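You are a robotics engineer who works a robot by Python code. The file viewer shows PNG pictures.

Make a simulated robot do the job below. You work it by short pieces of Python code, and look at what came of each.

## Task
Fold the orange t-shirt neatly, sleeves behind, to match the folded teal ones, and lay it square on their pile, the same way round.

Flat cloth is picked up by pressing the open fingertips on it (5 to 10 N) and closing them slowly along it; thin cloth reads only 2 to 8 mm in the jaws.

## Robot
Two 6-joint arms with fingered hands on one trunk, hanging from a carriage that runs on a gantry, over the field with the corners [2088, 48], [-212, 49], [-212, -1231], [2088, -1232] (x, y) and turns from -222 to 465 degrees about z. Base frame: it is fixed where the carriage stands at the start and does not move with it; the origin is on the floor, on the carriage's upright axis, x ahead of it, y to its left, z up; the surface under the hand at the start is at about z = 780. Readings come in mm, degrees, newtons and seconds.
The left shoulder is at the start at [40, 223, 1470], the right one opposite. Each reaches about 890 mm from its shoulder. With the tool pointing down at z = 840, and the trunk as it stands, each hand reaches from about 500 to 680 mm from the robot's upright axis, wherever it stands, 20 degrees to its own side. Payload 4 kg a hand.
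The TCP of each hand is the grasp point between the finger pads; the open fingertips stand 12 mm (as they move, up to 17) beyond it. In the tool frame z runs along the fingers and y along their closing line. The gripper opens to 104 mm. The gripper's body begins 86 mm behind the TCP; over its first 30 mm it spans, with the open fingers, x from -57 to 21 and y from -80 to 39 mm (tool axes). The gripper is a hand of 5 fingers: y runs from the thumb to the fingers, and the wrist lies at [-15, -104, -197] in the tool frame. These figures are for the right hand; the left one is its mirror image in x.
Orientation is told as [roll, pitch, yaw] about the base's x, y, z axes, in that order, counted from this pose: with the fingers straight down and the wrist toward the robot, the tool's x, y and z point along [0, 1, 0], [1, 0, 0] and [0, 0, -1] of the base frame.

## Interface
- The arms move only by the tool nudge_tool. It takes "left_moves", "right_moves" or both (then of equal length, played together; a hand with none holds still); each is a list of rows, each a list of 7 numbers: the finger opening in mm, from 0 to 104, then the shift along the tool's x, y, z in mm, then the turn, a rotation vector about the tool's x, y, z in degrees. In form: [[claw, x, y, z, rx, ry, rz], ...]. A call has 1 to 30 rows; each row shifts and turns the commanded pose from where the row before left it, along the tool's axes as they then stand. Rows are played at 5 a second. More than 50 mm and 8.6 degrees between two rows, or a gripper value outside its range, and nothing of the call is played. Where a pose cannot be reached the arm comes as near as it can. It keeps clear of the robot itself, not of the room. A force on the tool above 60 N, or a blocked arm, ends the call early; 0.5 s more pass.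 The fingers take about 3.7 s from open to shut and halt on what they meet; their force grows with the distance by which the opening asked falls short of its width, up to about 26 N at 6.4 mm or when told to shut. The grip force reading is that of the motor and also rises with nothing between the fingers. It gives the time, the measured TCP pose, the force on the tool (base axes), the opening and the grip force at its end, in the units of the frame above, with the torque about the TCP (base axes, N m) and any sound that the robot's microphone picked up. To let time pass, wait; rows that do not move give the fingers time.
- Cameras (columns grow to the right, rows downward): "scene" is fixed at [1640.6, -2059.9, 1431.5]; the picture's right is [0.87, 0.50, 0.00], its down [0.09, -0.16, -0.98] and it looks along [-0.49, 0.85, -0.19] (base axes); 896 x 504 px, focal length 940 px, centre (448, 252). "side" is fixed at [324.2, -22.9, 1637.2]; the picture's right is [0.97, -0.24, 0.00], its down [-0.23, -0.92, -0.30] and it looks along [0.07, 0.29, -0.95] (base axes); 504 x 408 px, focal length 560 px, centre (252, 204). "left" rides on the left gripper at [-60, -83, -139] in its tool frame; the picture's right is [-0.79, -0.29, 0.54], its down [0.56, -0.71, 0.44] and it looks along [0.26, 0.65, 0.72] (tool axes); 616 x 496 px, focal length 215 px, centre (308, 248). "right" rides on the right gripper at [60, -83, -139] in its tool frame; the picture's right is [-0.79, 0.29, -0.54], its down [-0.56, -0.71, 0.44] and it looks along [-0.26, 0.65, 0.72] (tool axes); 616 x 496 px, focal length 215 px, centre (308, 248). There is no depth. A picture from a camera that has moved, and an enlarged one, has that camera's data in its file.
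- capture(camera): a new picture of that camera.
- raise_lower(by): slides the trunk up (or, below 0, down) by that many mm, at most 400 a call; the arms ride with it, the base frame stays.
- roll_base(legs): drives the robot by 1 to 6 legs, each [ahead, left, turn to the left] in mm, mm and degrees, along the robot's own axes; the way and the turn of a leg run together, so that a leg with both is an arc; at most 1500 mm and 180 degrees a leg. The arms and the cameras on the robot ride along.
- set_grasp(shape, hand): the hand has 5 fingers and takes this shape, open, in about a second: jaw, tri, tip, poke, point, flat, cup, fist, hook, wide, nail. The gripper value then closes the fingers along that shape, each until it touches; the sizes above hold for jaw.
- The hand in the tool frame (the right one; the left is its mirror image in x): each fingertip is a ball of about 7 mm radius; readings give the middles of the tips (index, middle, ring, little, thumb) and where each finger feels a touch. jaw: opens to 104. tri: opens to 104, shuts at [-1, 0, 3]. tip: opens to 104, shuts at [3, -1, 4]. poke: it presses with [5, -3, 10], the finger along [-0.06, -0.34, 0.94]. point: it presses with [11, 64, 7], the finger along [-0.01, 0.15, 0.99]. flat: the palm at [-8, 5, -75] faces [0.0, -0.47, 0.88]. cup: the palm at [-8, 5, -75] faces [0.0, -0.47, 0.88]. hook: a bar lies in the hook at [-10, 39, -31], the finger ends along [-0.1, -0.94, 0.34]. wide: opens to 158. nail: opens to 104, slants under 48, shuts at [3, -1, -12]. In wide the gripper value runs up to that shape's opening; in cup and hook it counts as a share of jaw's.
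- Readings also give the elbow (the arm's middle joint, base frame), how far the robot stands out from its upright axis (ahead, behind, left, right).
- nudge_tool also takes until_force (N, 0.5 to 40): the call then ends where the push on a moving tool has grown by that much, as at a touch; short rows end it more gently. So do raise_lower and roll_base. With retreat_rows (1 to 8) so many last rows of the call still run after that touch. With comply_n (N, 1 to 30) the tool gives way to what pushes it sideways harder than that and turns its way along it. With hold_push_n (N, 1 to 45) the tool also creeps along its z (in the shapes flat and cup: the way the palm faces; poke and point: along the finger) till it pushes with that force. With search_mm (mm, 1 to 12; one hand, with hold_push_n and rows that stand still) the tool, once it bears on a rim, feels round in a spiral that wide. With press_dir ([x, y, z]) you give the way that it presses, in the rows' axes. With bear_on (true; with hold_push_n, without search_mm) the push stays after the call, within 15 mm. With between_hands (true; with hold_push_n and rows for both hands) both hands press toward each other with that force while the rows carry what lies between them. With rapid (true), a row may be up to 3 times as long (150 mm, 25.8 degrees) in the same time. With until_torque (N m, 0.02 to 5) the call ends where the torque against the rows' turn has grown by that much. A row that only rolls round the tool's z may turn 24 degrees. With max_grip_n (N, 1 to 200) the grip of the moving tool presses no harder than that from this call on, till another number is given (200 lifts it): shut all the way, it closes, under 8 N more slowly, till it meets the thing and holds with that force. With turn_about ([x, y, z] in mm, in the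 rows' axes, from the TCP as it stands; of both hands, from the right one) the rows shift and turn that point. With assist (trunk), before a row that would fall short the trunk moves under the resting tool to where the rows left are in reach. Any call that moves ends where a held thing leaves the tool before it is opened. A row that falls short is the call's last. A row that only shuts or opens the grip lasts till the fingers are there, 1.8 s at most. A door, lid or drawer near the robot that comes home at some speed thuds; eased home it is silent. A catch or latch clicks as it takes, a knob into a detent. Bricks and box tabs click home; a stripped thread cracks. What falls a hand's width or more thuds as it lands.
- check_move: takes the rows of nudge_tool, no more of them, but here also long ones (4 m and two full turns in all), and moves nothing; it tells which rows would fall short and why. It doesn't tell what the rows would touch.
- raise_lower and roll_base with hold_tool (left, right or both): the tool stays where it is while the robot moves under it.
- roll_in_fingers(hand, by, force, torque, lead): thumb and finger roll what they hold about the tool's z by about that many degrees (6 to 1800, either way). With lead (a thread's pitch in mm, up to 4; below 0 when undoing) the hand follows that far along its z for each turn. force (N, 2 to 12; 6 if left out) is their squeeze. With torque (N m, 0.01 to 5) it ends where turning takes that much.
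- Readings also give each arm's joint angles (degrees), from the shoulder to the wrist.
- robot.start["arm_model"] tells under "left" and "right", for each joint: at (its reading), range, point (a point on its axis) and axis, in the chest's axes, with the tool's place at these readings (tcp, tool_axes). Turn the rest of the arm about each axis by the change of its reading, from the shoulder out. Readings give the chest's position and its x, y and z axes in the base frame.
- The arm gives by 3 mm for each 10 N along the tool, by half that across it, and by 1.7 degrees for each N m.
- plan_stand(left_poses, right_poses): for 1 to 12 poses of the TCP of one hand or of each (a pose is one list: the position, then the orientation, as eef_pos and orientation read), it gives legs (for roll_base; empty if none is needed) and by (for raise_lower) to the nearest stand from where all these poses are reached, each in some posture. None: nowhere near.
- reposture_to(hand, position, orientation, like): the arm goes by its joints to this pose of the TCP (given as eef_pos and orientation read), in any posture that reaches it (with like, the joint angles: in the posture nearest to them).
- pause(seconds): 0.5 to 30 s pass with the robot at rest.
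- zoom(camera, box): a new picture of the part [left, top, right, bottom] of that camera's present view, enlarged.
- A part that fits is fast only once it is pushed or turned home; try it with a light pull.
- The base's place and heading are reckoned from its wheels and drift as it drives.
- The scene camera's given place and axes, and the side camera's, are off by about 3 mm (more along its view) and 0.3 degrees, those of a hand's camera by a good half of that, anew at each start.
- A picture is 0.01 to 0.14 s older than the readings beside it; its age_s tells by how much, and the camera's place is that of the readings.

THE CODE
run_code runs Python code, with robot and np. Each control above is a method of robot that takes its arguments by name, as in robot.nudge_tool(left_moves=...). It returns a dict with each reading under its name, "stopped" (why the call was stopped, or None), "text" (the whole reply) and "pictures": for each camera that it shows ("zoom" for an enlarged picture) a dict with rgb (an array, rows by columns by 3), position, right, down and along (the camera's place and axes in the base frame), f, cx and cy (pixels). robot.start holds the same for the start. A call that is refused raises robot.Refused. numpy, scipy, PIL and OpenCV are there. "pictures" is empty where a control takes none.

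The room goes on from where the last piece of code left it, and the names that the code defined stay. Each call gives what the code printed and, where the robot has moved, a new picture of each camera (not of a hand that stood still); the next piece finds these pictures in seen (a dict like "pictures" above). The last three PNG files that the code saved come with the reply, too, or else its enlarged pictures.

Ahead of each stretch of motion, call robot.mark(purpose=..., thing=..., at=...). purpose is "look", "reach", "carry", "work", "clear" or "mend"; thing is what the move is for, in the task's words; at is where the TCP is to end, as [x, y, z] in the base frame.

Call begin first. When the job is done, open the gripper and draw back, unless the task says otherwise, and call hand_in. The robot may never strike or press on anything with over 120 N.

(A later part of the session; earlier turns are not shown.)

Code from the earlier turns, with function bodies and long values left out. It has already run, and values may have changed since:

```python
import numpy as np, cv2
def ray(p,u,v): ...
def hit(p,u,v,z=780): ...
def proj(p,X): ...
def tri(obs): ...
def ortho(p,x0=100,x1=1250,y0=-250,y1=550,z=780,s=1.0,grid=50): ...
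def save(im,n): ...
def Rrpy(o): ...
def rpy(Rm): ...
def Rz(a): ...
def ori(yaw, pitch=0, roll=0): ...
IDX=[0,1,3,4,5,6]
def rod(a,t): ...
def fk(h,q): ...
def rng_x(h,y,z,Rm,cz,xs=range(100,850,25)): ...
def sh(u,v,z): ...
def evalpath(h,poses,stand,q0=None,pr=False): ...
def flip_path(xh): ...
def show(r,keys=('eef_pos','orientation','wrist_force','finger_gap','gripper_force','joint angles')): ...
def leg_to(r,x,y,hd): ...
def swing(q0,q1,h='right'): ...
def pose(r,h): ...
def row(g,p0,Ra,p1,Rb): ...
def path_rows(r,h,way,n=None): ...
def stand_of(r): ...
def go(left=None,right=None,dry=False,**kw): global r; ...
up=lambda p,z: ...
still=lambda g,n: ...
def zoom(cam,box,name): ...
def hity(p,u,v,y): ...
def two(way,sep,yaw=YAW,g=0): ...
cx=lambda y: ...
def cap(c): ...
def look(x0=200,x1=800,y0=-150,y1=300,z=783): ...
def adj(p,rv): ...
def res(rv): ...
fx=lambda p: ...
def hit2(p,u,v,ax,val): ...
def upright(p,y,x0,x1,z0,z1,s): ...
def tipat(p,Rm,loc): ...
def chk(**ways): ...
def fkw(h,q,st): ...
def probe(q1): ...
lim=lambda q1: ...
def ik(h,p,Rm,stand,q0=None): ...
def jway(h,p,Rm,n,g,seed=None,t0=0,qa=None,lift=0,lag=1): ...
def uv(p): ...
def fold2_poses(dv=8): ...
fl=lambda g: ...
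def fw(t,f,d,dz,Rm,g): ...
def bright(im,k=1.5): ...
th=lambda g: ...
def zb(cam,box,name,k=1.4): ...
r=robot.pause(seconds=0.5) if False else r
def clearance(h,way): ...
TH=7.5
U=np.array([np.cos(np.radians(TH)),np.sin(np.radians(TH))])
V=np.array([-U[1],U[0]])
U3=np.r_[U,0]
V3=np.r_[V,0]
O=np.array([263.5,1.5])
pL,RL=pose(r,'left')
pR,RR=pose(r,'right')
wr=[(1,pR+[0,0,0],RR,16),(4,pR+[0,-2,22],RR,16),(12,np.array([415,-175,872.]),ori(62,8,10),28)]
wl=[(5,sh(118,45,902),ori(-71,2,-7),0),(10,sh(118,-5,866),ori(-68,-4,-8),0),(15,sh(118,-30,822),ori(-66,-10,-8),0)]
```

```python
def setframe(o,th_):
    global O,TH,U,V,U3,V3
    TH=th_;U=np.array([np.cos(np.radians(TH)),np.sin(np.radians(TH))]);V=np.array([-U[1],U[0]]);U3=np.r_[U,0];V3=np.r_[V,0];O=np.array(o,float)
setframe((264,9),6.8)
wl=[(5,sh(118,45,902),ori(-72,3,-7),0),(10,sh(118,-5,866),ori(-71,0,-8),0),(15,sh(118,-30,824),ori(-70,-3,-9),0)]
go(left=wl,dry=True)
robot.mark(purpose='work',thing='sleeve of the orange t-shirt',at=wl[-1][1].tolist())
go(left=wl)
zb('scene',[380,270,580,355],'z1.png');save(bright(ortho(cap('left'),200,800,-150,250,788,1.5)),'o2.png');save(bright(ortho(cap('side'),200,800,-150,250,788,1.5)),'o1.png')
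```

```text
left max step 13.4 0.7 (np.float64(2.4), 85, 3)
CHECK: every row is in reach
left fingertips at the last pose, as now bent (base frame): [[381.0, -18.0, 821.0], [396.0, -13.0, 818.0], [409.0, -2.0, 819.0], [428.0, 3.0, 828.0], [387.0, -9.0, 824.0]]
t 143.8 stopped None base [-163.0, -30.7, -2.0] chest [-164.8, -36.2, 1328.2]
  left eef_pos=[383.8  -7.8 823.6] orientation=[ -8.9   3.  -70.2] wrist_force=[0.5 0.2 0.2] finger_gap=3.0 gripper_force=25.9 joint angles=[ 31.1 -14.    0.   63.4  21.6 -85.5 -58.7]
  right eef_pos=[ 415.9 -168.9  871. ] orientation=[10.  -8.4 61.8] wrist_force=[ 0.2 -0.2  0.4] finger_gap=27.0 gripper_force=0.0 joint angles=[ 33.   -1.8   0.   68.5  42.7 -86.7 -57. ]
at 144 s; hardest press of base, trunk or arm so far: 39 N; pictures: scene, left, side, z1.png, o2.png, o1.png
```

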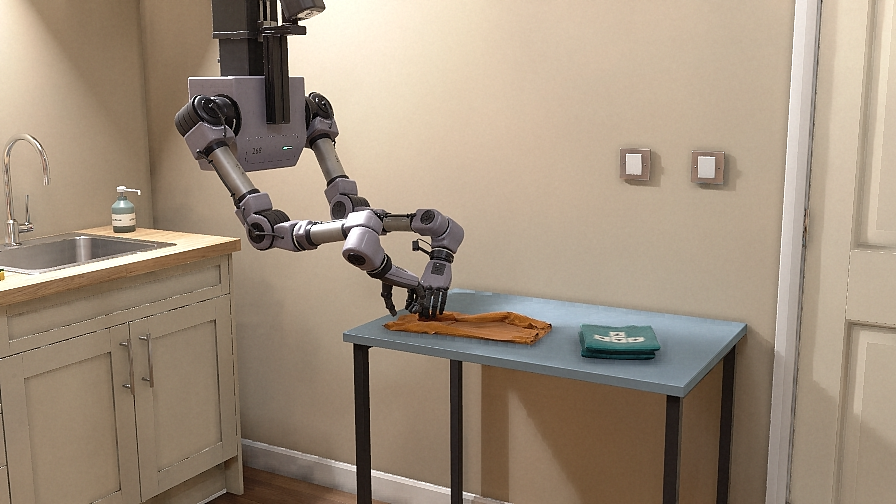

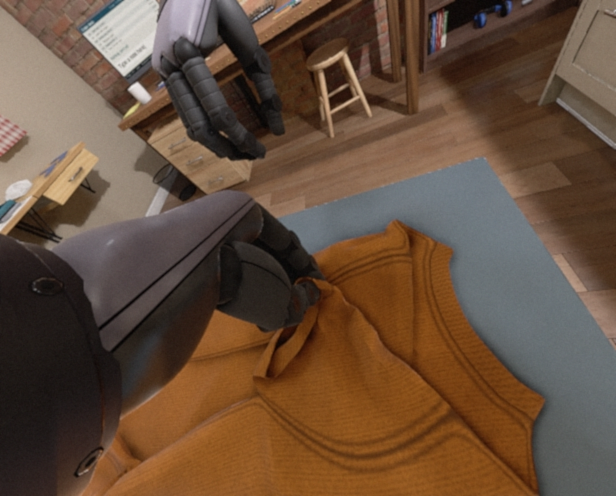

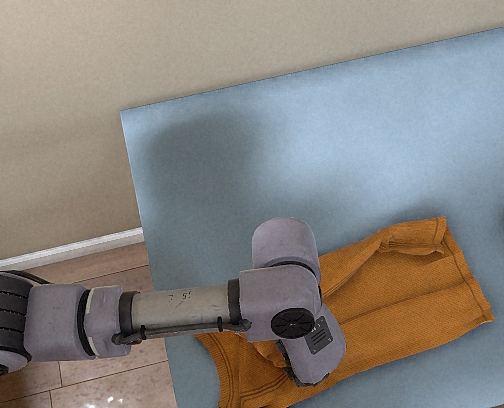

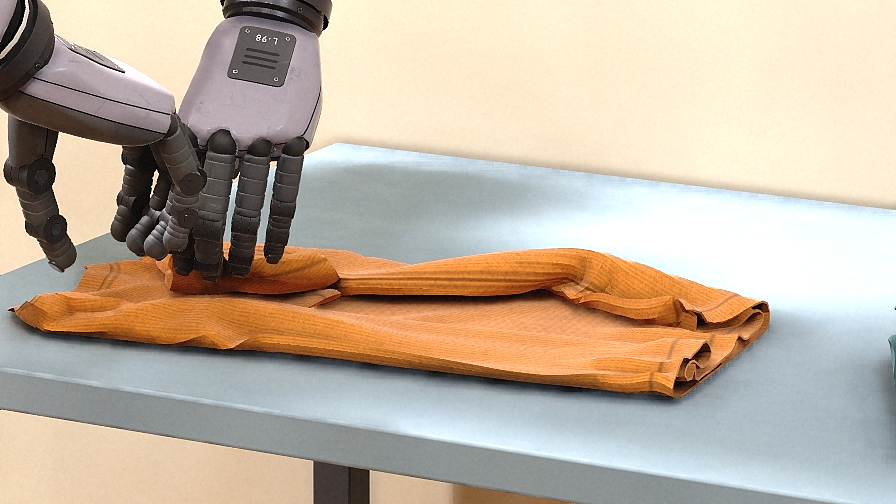

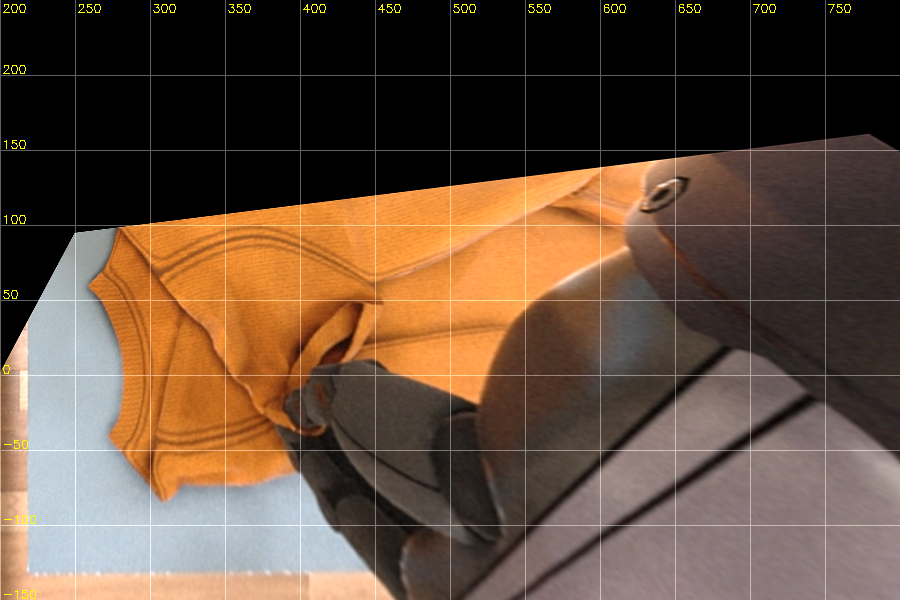

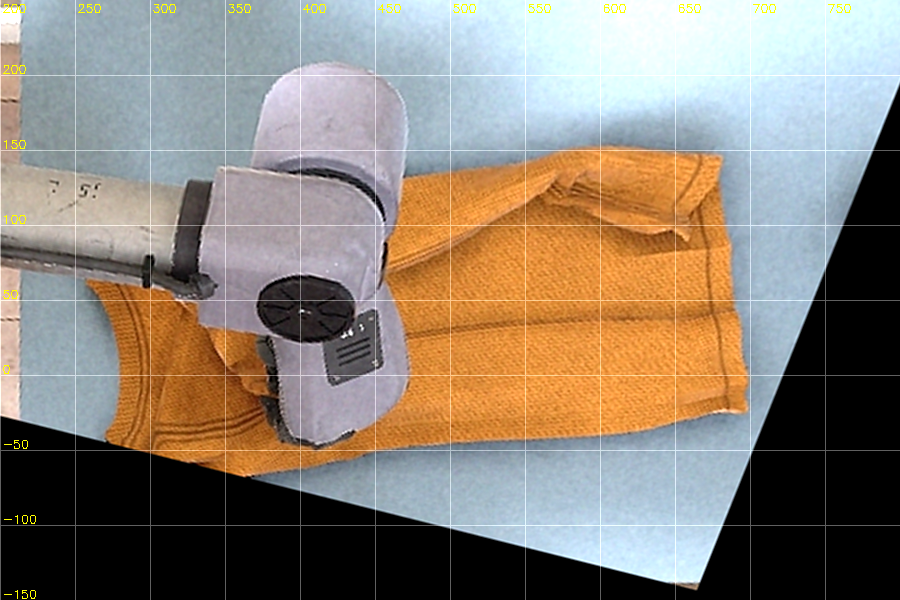

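```python
Rf=ori(-71,0,-10)
d_=np.array([np.cos(np.radians(-71)),np.sin(np.radians(-71)),0])
pe=sh(109,-43,813)
wl=[(5,pe,Rf,0),(7,pe+d_*5,Rf,14),(10,pe+d_*14+[0,0,2],ori(-72,3,-11),26),(13,pe+d_*16+[0,0,28],ori(-72,6,-11),30),(19,np.array([430,110,885.]),ori(-72,6,-6),30)]
wr=[(19,np.array([425,-180,875.]),ori(62,8,10),28)]
go(left=wl,dry=True)
robot.mark(purpose='work',thing='sleeve of the orange t-shirt',at=pe.tolist())
go(left=wl)
zb('scene',[380,270,580,355],'z1.png');save(bright(ortho(cap('left'),200,800,-150,250,788,1.5)),'o2.png');save(bright(ortho(cap('right'),200,800,-150,250,788,1.5)),'o1.png')
```

```text
left max step 41.7 1.1 (np.float64(1.9), 82, 5)
CHECK: every row is in reach
left fingertips at the last pose, as now bent (base frame): [[427.0, 100.0, 883.0], [443.0, 103.0, 881.0], [456.0, 114.0, 882.0], [474.0, 120.0, 892.0], [433.0, 109.0, 886.0]]
t 148.0 stopped None base [-163.0, -30.7, -2.0] chest [-165.0, -36.2, 1328.2]
  left eef_pos=[429.9 110.6 884.1] orientation=[ -6.3  -5.9 -71.8] wrist_force=[0.4 0.5 0.4] finger_gap=30.8 gripper_force=0.0 joint angles=[ 35.7   3.1   0.   67.4  44.9 -91.8 -63.4]
  right eef_pos=[ 415.6 -168.9  870.9] orientation=[10.  -8.4 61.8] wrist_force=[0.2 0.7 0.6] finger_gap=27.0 gripper_force=0.0 joint angles=[ 33.   -1.8   0.   68.5  42.7 -86.7 -57. ]
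at 148 s; hardest press of base, trunk or arm so far: 39 N; pictures: scene, left, side, z1.png, o2.png, o1.png
```

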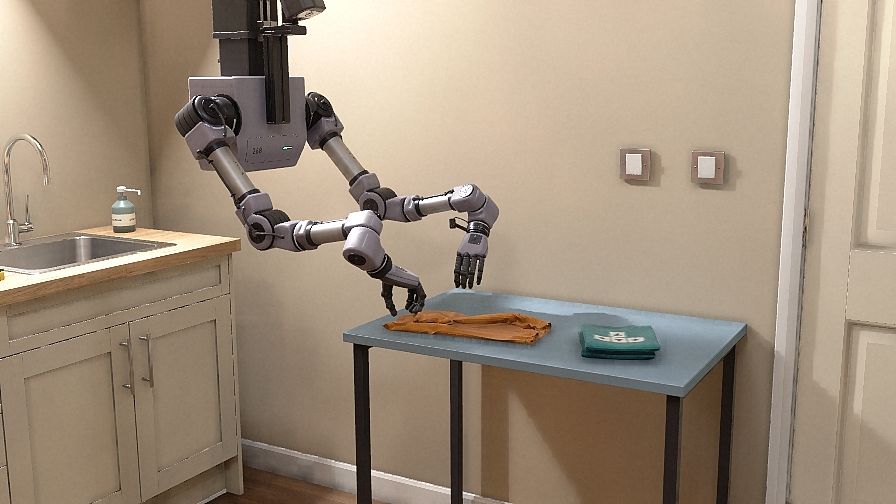

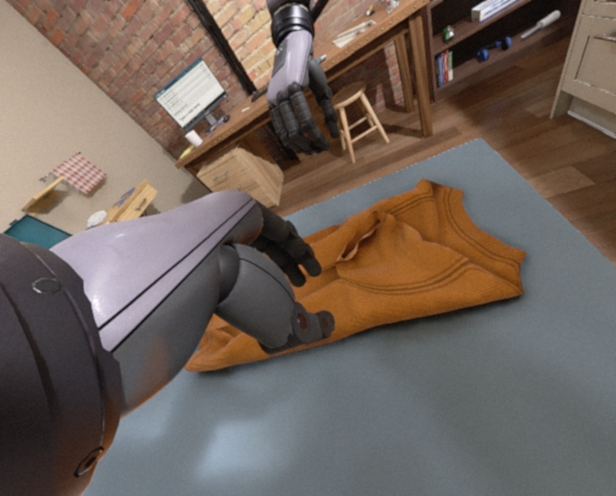

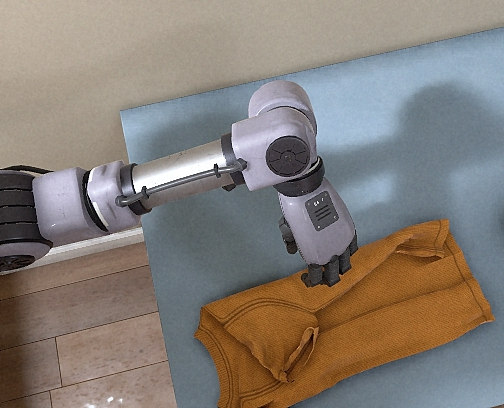

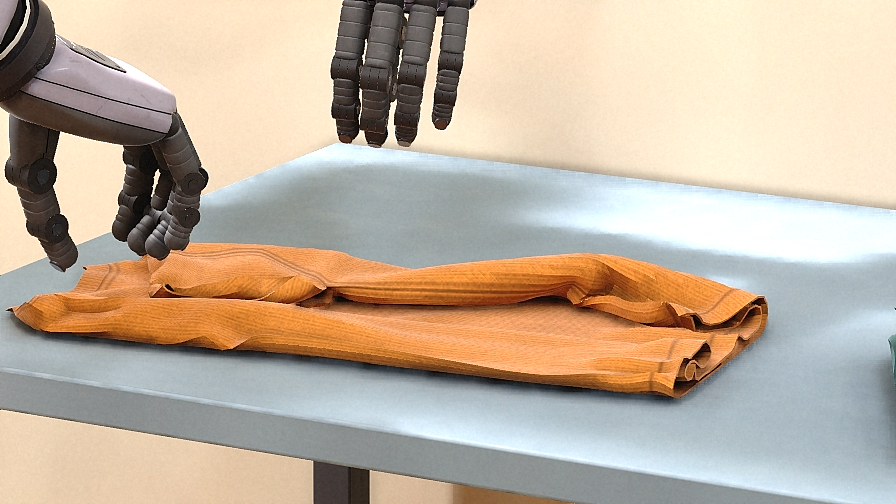

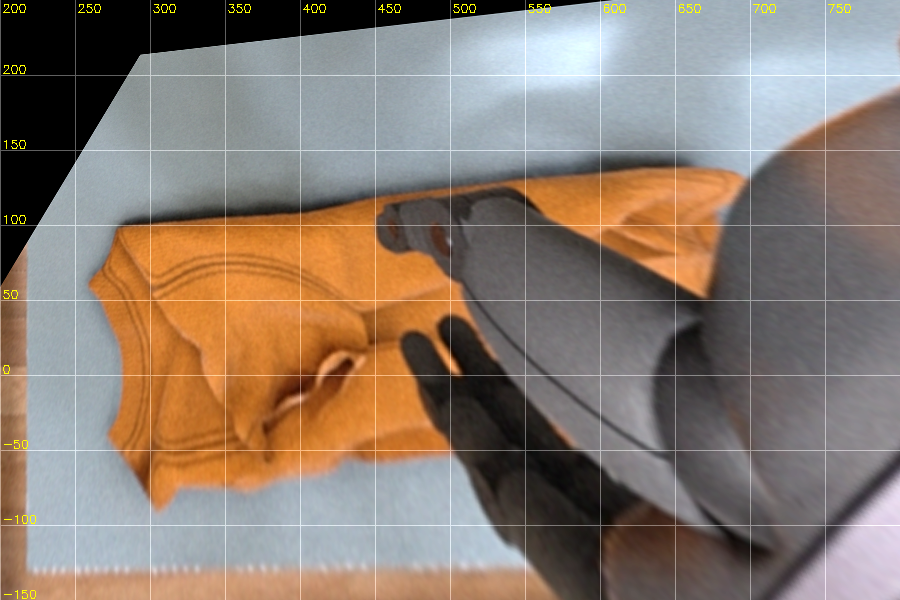

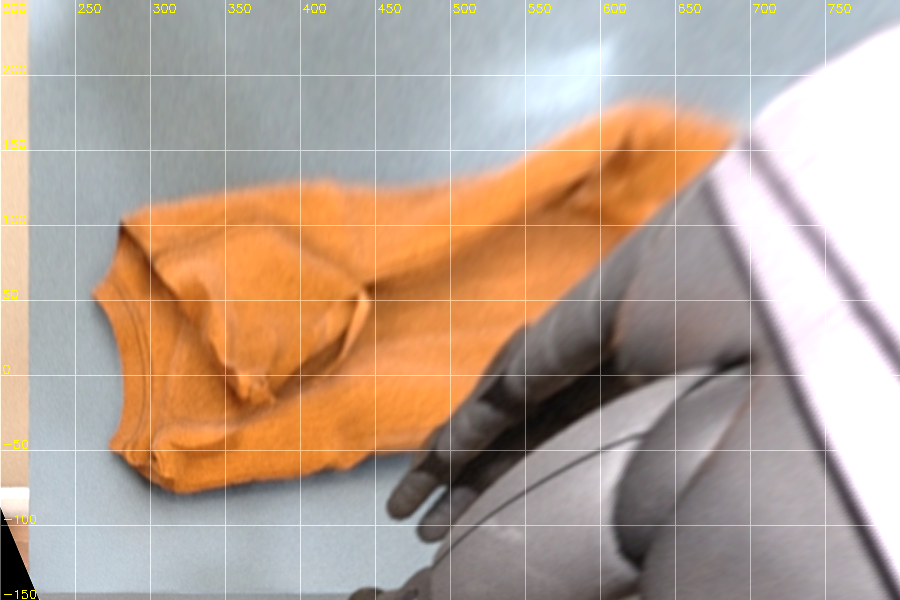

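```python
cD=cap('side');save(bright(ortho(cD,200,800,-150,250,790,1.6)),'o1.png')
zB=zb('side',[360,200,504,340],'z1.png',1.5);zA=zb('scene',[480,300,570,355],'z2.png')
```

```text
at 148 s; hardest press of base, trunk or arm so far: 39 N; pictures: o1.png, z1.png, z2.png
```

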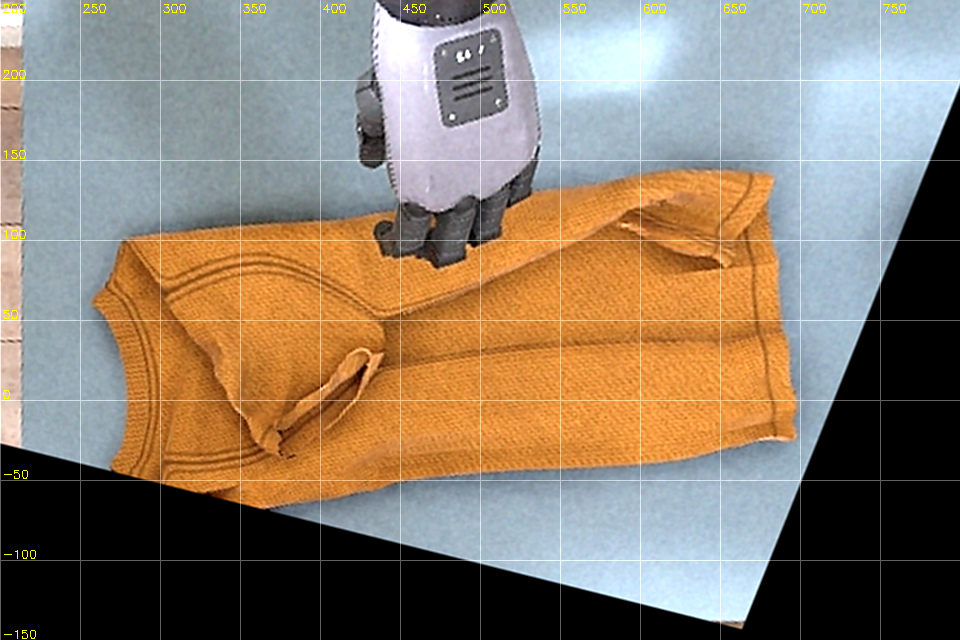

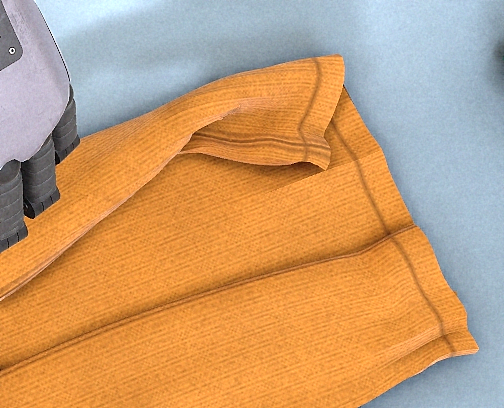

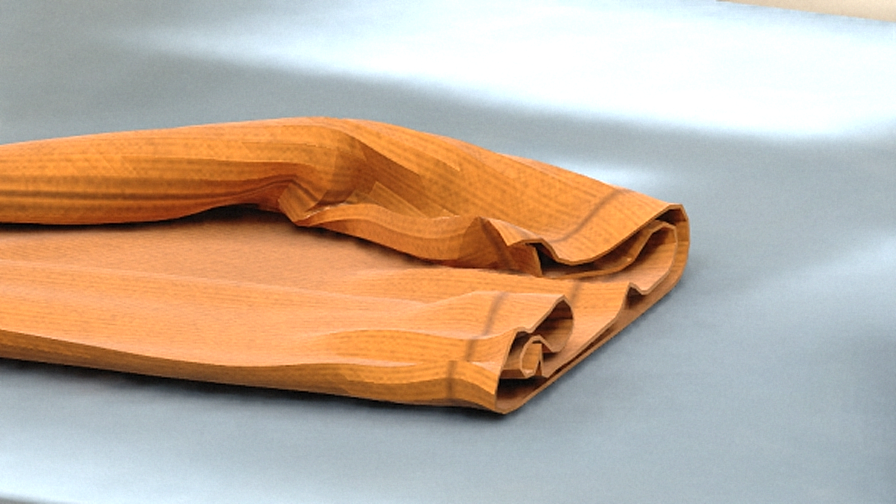

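```python
def wsmap(lat,toe,pt,ro):
    print('lat',lat,'toe',toe,'pitch',pt,'roll',ro)
    for zr in (-650,-600,-550,-500,-450,-400,-350,-300,-250):
        ok=[];q=np.array([30,-12,55,15,-55,-20.])
        for x in range(380,820,20):
            q1,e,mg,_=ik('right',[x,-lat,zr],ori(toe,pt,ro),(0,0,0,0),np.array([30,-12,55,15,-55,-20.]))
            if e<1 and mg>1 and q1[2]>14 and q1[4]<-12: ok.append(x)
        print('  ',zr,(ok[0],ok[-1]) if ok else None,end='')
    print()
for a in ((63,15,-5,14),(63,25,-5,14),(63,20,15,18),(63,25,15,22),(63,20,38,14),(63,28,38,14)): wsmap(*a)
```

```text
lat 63 toe 15 pitch -5 roll 14
   -650 (560, 580)   -600 (600, 620)   -550 (620, 660)   -500 (620, 680)   -450 (640, 700)   -400 (660, 720)   -350 (660, 740)   -300 (640, 740)   -250 (640, 760)
lat 63 toe 25 pitch -5 roll 14
   -650 (540, 560)   -600 (560, 600)   -550 (580, 640)   -500 (600, 660)   -450 (620, 680)   -400 (620, 700)   -350 (620, 720)   -300 (620, 740)   -250 (620, 740)
lat 63 toe 20 pitch 15 roll 18
   -650 (460, 580)   -600 (560, 640)   -550 (600, 680)   -500 (620, 700)   -450 (640, 740)   -400 (640, 760)   -350 (640, 780)   -300 (640, 780)   -250 (640, 800)
lat 63 toe 25 pitch 15 roll 22
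   -650 (380, 560)   -600 (380, 620)   -550 (480, 660)   -500 (540, 680)   -450 (580, 720)   -400 (600, 740)   -350 (600, 760)   -300 (600, 780)   -250 (600, 780)
lat 63 toe 20 pitch 38 roll 14
   -650 (380, 540)   -600 (380, 620)   -550 (380, 680)   -500 (540, 720)   -450 (640, 760)   -400 (660, 780)   -350 (680, 800)   -300 (680, 800)   -250 (680, 800)
lat 63 toe 28 pitch 38 roll 14
   -650 (380, 520)   -600 (380, 600)   -550 (380, 660)   -500 (380, 700)   -450 (460, 740)   -400 (540, 760)   -350 (600, 780)   -300 (620, 800)   -250 (640, 800)
at 148 s; hardest press of base, trunk or arm so far: 39 N; pictures: none, as the robot has not moved
```

```python
setframe((264,9),6.8)
hem=sh(413,1.5,0);st3=hem[:2]-648*U;print(st3)
def pair(c,sep,yaw,pt,toe,ro):
    d=Rz(yaw)@np.array([0,1.,0])*sep/2;c=np.array(c,float)
    return (c+d,ori(yaw-toe,pt,-ro)),(c-d,ori(yaw+toe,pt,ro))
test=[(413,794,3,20,14,0),(385,870,8,23,18,0),(350,940,15,26,22,0),(300,925,22,26,20,0),(250,870,30,25,16,0),(205,815,38,22,14,0)]
print(evalpath('right',[pair(sh(u,1.5,z),129,TH,pt,toe,ro)[1] for u,z,pt,toe,ro,_ in test],(st3[0],st3[1],TH,1328),np.array([30,-12,55,15,-55,-20.]),pr=True))
robot.mark(purpose='reach',thing='hem of the orange t-shirt',at=sh(413,66,795).tolist())
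r=robot.roll_base(legs=[leg_to(r,st3[0]+1,st3[1],TH)]);show(r)
w=two([(7,sh(395,1.5,868),8,36,13,22),(12,sh(413,1.5,830),3,20,14,18)],129,TH)
w['left'][0]=(7,w['left'][0][1]+V3*22,*w['left'][0][2:]);w['right'][0]=(7,w['right'][0][1]-V3*22,*w['right'][0][2:])
go(**w,dry=True);print(clearance('left',w['left']))
go(**w)
a=ortho(cap('left'),600,760,-60,180,790,3,20);b_=ortho(cap('right'),600,760,-60,180,790,3,20);save(bright(np.hstack([a,b_])),'o2.png')
```

```text
[ 30.5 -17.3]
[682.  -5. 794.] [ 35. -12.  48.  16. -48. -19.] 0.0 5 elbow [ 305. -139. 1069.]
[654.  -8. 870.] [ 26. -12.  75.  21. -64. -19.] 0.0 3 elbow [ 261. -144. 1038.]
[619. -12. 940.] [ 20. -11.  95.  29. -74. -19.] 0.0 1 elbow [ 231. -155. 1020.]
[569. -18. 925.] [  7. -12. 106.  32. -69. -26.] 0.0 -1 elbow [ 161. -155.  998.]
[520. -24. 870.] [ -6. -12. 109.  39. -54. -41.] 0.0 -1 elbow [  81. -162.  990.]
[475. -29. 815.] [-16. -10. 105.  59. -38. -62.] 0.0 1 elbow [  24. -184.  994.]
(np.float64(-1.3), 38, 28)
t 149.8 stopped None base [26.9, -22.7, 6.8] chest [26.8, -22.3, 1328.2]
  left eef_pos=[592.5 213.2 884.7] orientation=[ -6.2  -5.9 -63. ] wrist_force=[0.2 0.7 0.1] finger_gap=30.8 gripper_force=0.1 joint angles=[ 35.6   3.    0.   67.6  44.7 -91.8 -63.3]
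  right eef_pos=[621.1 -64.7 871.2] orientation=[10.  -8.4 70.6] wrist_force=[0.3 0.3 0.8] finger_gap=27.0 gripper_force=0.0 joint angles=[ 33.   -1.8   0.   68.5  42.7 -86.7 -57. ]
left max step 16.2 4.8 (np.float64(4.8), 55, 4)
right max step 11.7 3.9 (np.float64(3.9), 54, 4)
CHECK: every row is in reach
left fingertips at the last pose, as now bent (base frame): [[686.0, 111.0, 829.0], [690.0, 127.0, 825.0], [695.0, 144.0, 824.0], [700.0, 166.0, 831.0], [644.0, 128.0, 826.0]]
right fingertips at the last pose, as now bent (base frame): [[697.0, 12.0, 829.0], [704.0, -3.0, 825.0], [714.0, -19.0, 824.0], [723.0, -39.0, 831.0], [662.0, -14.0, 826.0]]
(array([327., 315., 303., 291., 279., 268., 258., 247., 237., 227., 218., 210.]), 971)
t 152.7 stopped None base [28.3, -23.3, 6.9] chest [27.2, -22.4, 1328.2]
  left eef_pos=[666.2 122.9 830.2] orientation=[-14.   -3.1 -13.5] wrist_force=[ 0.   0.8 -0.1] finger_gap=16.8 gripper_force=0.1 joint angles=[ 34.  -12.1   0.   55.8  14.5 -54.9 -17. ]
  right eef_pos=[682.1  -5.  829.8] orientation=[13.9 -3.1 26.8] wrist_force=[ 0.2 -0.4  0.3] finger_gap=19.2 gripper_force=0.0 joint angles=[ 34.1 -12.9   0.   55.1  13.3 -54.1 -16.1]
at 153 s; hardest press of base, trunk or arm so far: 39 N; pictures: scene, right, left, side, o2.png
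```

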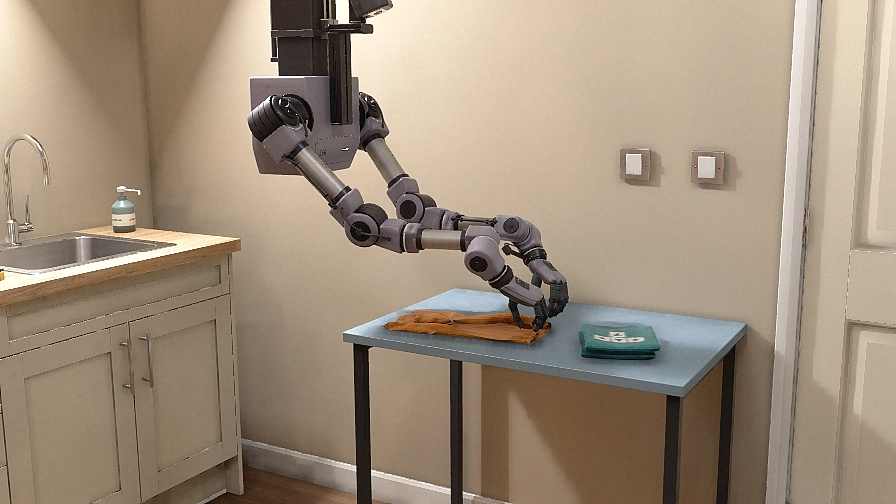

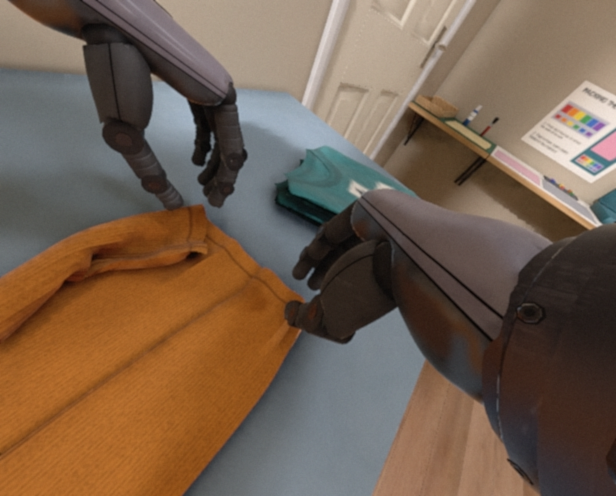

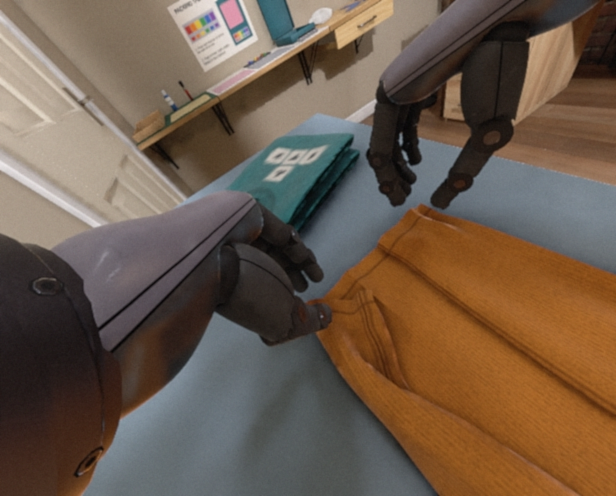

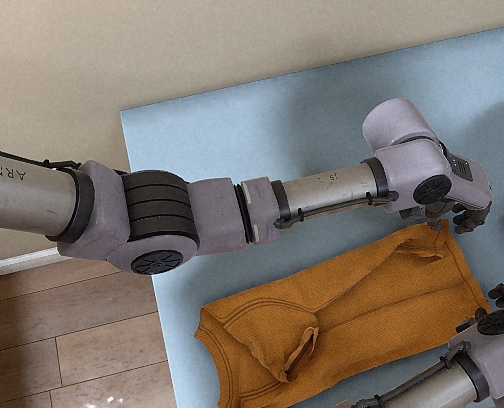

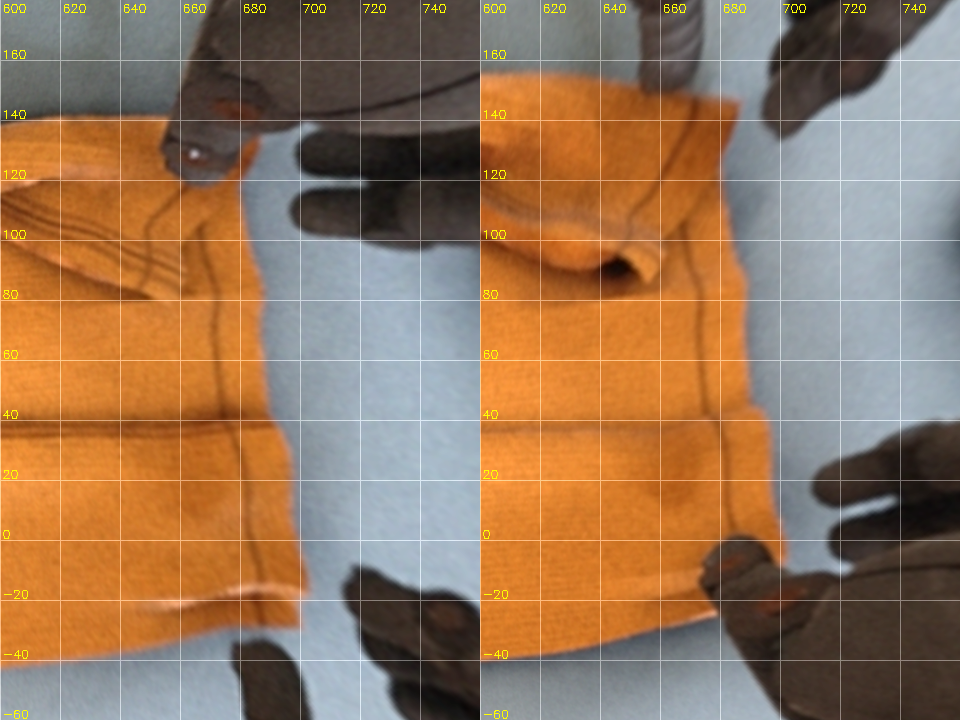

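```python
pL,RL=pose(r,'left');pR,RR=pose(r,'right')
robot.mark(purpose='reach',thing='hem of the orange t-shirt',at=[663,122,797])
go(left=[(4,np.array([662.5,121.5,805.]),RL,22)],right=[(4,np.array([681,-3.5,805.]),RR,22)])
dn=lambda Rm:(Rm.T@np.array([0,0,-1.])).tolist()
print(dn(RL),dn(RR))
r=robot.nudge_tool(left_moves=still(22,6),right_moves=still(22,6),hold_push_n=6);show(r)
if r['stopped'] is None and min(r['left_wrist_force'][2],r['right_wrist_force'][2])>3.5:
    rows=[[g,0,0,0,0,0,0] for g in (18,14,10,0,0,0)]
    r=robot.nudge_tool(left_moves=rows,right_moves=rows,hold_push_n=6);show(r);GAP={'left':0,'right':0}
zb('left',[250,220,390,350],'z1.png',1.5);zb('right',[230,220,370,350],'z2.png',1.5);zb('scene',[490,295,580,355],'z3.png')
```

```text
t 154.1 stopped None base [28.3, -23.3, 6.9] chest [27.2, -22.3, 1328.2]
  left eef_pos=[662.8 122.  804.5] orientation=[-14.   -3.1 -13. ] wrist_force=[-0.2  0.4 -0.1] finger_gap=19.5 gripper_force=0.0 joint angles=[ 34.1 -11.7   0.   50.9  15.5 -50.2 -18.2]
  right eef_pos=[680.4  -2.9 805.5] orientation=[13.9 -3.1 26.8] wrist_force=[ 0.7 -0.1  0.4] finger_gap=21.0 gripper_force=0.0 joint angles=[ 35.  -12.5   0.   49.2  14.7 -49.3 -17.8]
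[0.2415678841110976, -0.05407881298477528, 0.9688758637473868] [-0.23987650965423069, -0.054078812984775286, 0.9692960033458621]
t 155.6 stopped None base [28.3, -23.3, 6.8] chest [27.5, -22.3, 1328.3]
  left eef_pos=[664.1 119.8 796.7] orientation=[-13.9  -3.1 -12.9] wrist_force=[-0.9  1.3  5. ] finger_gap=20.5 gripper_force=0.0 joint angles=[ 34.8 -11.8   0.   48.1  15.8 -48.1 -18.7]
  right eef_pos=[681.6   0.1 795.5] orientation=[13.9 -3.1 26.8] wrist_force=[-0.6 -0.9  5.2] finger_gap=21.2 gripper_force=0.0 joint angles=[ 36.2 -12.5   0.   45.3  15.3 -46.5 -18.6]
t 159.7 stopped None base [28.3, -23.3, 6.9] chest [28.2, -22.3, 1328.3]
  left eef_pos=[665.8 119.  796.6] orientation=[-14.   -3.3 -12.9] wrist_force=[-0.9 -0.2  6.6] finger_gap=0.0 gripper_force=26.1 joint angles=[ 35.  -11.8   0.   47.8  16.  -47.8 -18.8]
  right eef_pos=[683.8   1.4 794.3] orientation=[13.5 -3.6 26.9] wrist_force=[2.  0.3 7.4] finger_gap=4.5 gripper_force=25.8 joint angles=[ 36.4 -12.6   0.   44.5  15.3 -45.5 -18.9]
at 160 s; hardest press of base, trunk or arm so far: 39 N; pictures: scene, right, left, side, z1.png, z2.png, z3.png
```

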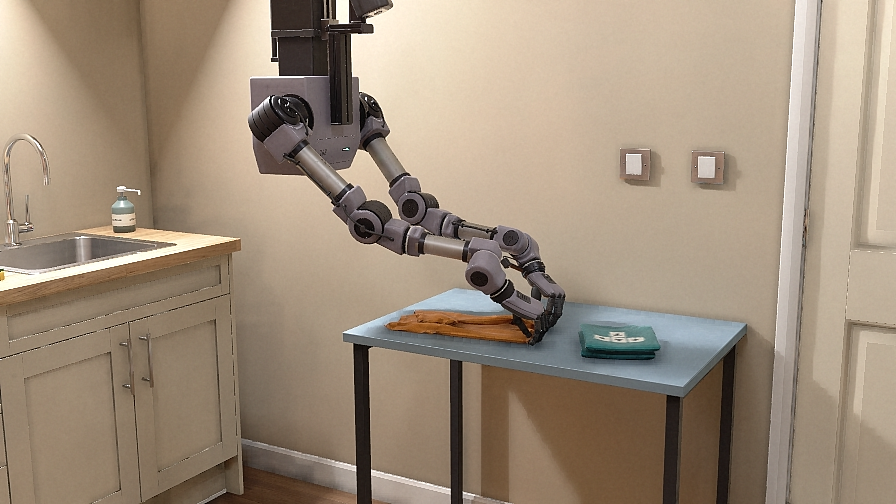

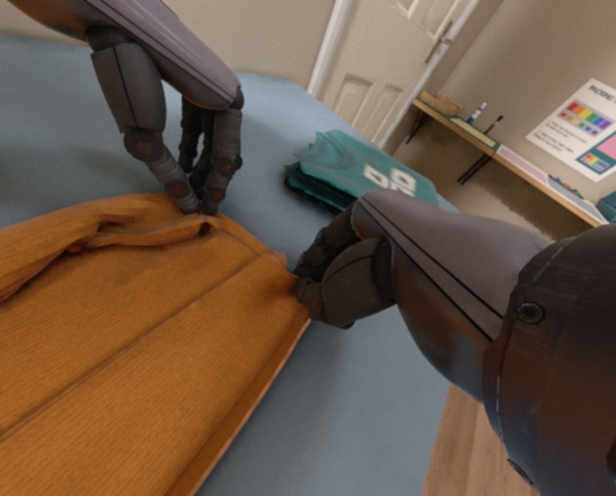

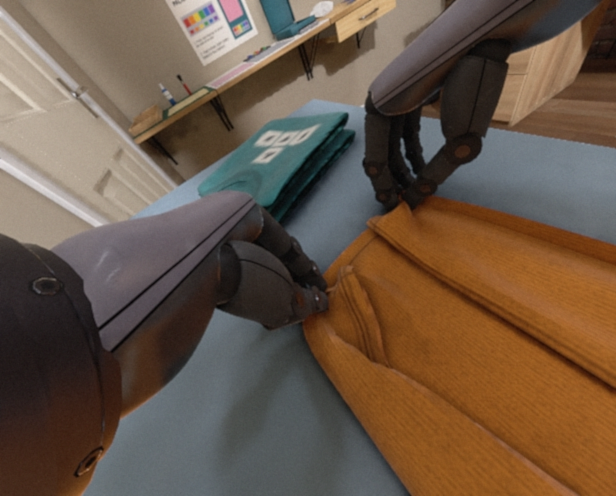

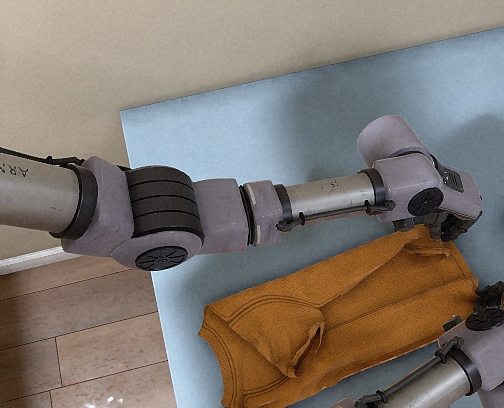

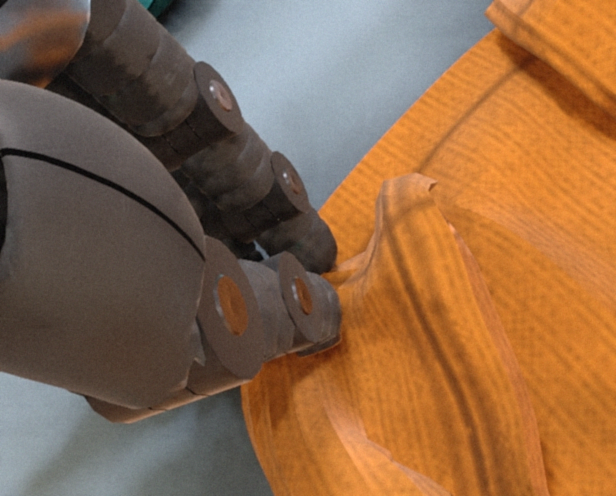

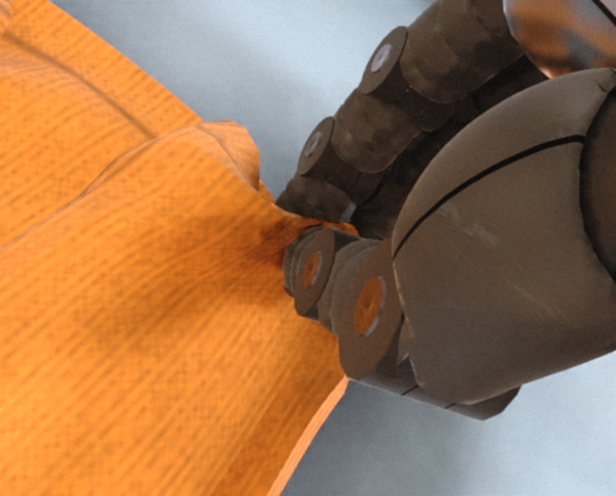

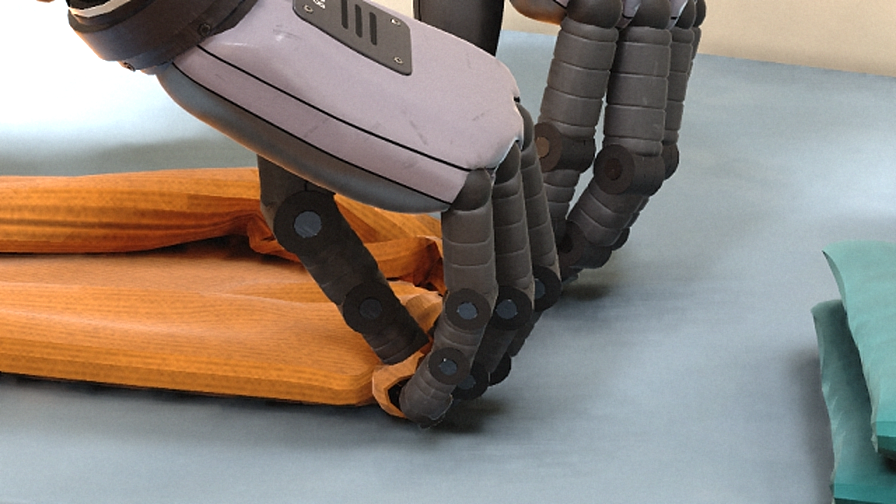

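```python
pL,RL=pose(r,'left');Rn=ori(TH-20,2,-10)
robot.mark(purpose='mend',thing='hem of the orange t-shirt',at=[659,124,795])
go(left=[(2,pL+[0,0,8],RL,12),(6,pL+[-4,4,20],Rn,36),(9,np.array([658,125,804.]),Rn,36)])
r=robot.nudge_tool(left_moves=still(36,7),hold_push_n=7);show(r)
zb('left',[250,220,390,350],'z2.png',1.5)
if r['stopped'] is None and r['left_wrist_force'][2]>3.5:
    r=robot.nudge_tool(left_moves=[[g,0,0,0,0,0,0] for g in (32,28,24,20,16,12,0,0,0)],hold_push_n=7);show(r);GAP['left']=0
zb('left',[250,220,390,350],'z1.png',1.5);zb('right',[130,160,290,280],'z3.png',1.5)
```

```text
t 162.5 stopped None base [28.3, -23.3, 6.9] chest [27.9, -22.3, 1328.2]
  left eef_pos=[654.5 125.  799.8] orientation=[-10.   -1.9 -13.4] wrist_force=[0.7 0.7 0.4] finger_gap=37.0 gripper_force=0.0 joint angles=[ 32.1 -13.1   0.   53.2   9.4 -50.7 -17.2]
  right eef_pos=[683.4   1.4 794.2] orientation=[13.5 -3.6 26.9] wrist_force=[2.2 0.4 7.6] finger_gap=4.8 gripper_force=25.9 joint angles=[ 36.3 -12.6   0.   44.6  15.3 -45.5 -18.9]
t 164.5 stopped None base [28.3, -23.3, 6.9] chest [28.1, -22.2, 1328.2]
  left eef_pos=[655.1 123.6 794.9] orientation=[ -9.9  -1.8 -13.4] wrist_force=[-0.3  0.3  3.6] finger_gap=33.5 gripper_force=3.8 joint angles=[ 32.5 -13.1   0.   51.6   9.4 -49.5 -17.3]
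  right eef_pos=[683.5   1.5 794.2] orientation=[13.5 -3.6 26.9] wrist_force=[1.9 0.3 7.8] finger_gap=4.8 gripper_force=25.6 joint angles=[ 36.3 -12.6   0.   44.6  15.3 -45.5 -18.9]
t 167.8 stopped None base [28.3, -23.3, 6.8] chest [28.3, -22.3, 1328.3]
  left eef_pos=[657.1 122.6 793.8] orientation=[ -9.8  -2.3 -13.4] wrist_force=[ 0.1 -0.6  7.3] finger_gap=10.8 gripper_force=26.0 joint angles=[ 32.6 -13.2   0.   50.9   9.6 -48.6 -17.6]
  right eef_pos=[683.6   1.5 794.1] orientation=[13.5 -3.5 26.9] wrist_force=[1.5 0.4 7.1] finger_gap=4.8 gripper_force=26.3 joint angles=[ 36.3 -12.6   0.   44.6  15.3 -45.5 -18.9]
at 168 s; hardest press of base, trunk or arm so far: 39 N; pictures: scene, left, side, z2.png, z1.png, z3.png
```

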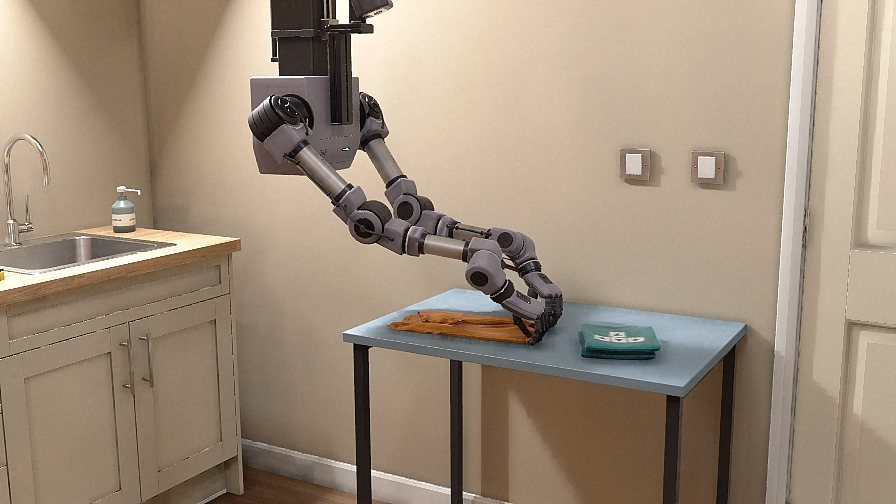

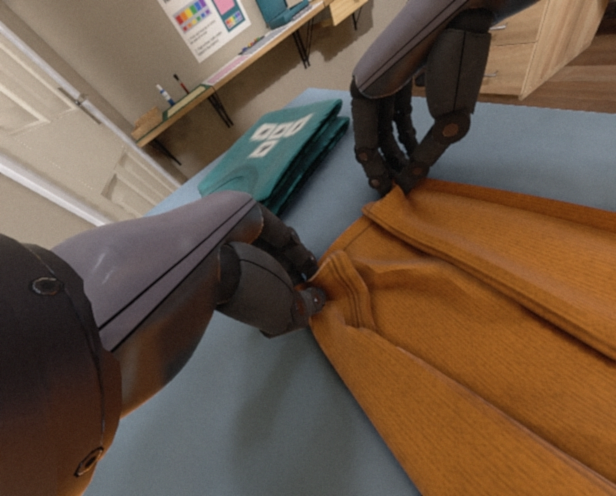

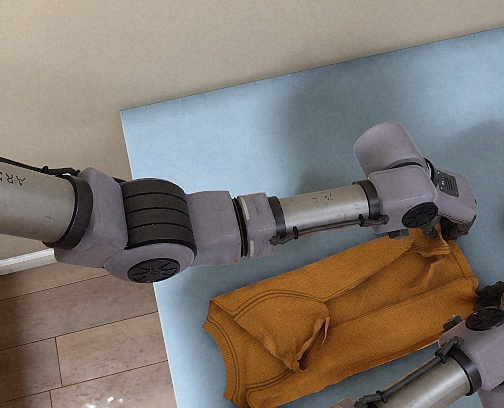

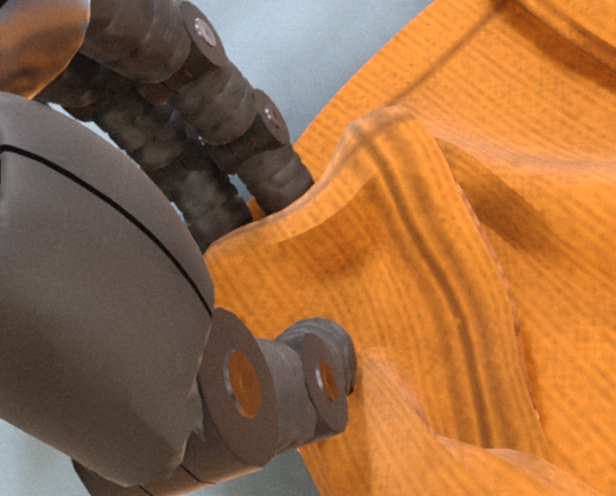

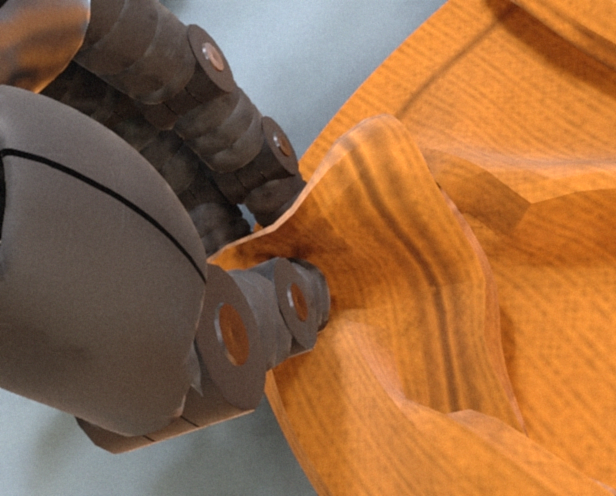

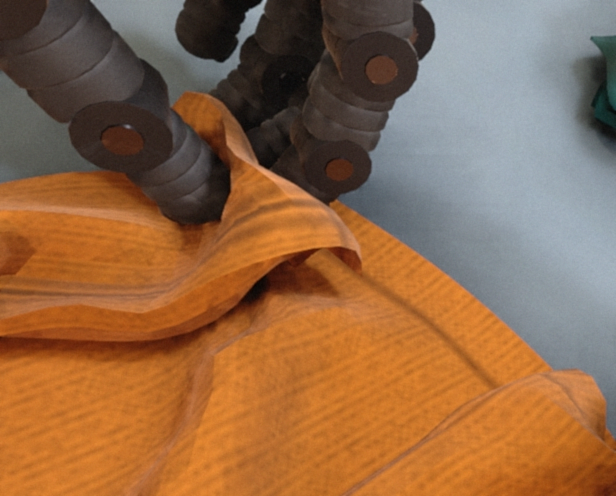

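```python
pL,RL=pose(r,'left');pR,RR=pose(r,'right');print(uv(pL),uv(pR))
def both(t,du,z,pt,toe,ro,g=0,dvL=0,dvR=0,duL=0):
    return (t,np.r_[(pL+U3*(du+duL)+V3*dvL)[:2],z],ori(TH-toe,pt,-ro),g),(t,np.r_[(pR+U3*du+V3*dvR)[:2],z],ori(TH+toe,pt,ro),g)
W=[both(2,2,808,3,20,13),both(6,-8,850,8,22,16,dvL=1,dvR=-2)]
robot.mark(purpose='work',thing='hem of the orange t-shirt',at=W[-1][0][1].tolist())
go(left=[a for a,b in W],right=[b for a,b in W])
zb('scene',[440,270,600,360],'z1.png');save(bright(ortho(cap('side'),200,800,-150,250,790,1.6)),'o1.png')
```

```text
[403.8  66.3] [415.8 -57.1]
t 170.2 stopped None base [28.3, -23.3, 6.9] chest [27.3, -22.4, 1328.2]
  left eef_pos=[647.4 122.9 844.9] orientation=[-16.2  -7.5 -15.1] wrist_force=[-0.4  0.6 -0.2] finger_gap=5.5 gripper_force=26.0 joint angles=[ 27.8 -11.1   0.   67.7  20.  -58.6 -20.3]
  right eef_pos=[672.4  -2.5 845.8] orientation=[16.6 -7.5 28.8] wrist_force=[ 0.2 -0.1  0.4] finger_gap=3.8 gripper_force=11.5 joint angles=[ 30.1 -12.1   0.   63.8  19.5 -56.8 -20.1]
at 170 s; hardest press of base, trunk or arm so far: 39 N; pictures: scene, right, left, side, z1.png, o1.png
```

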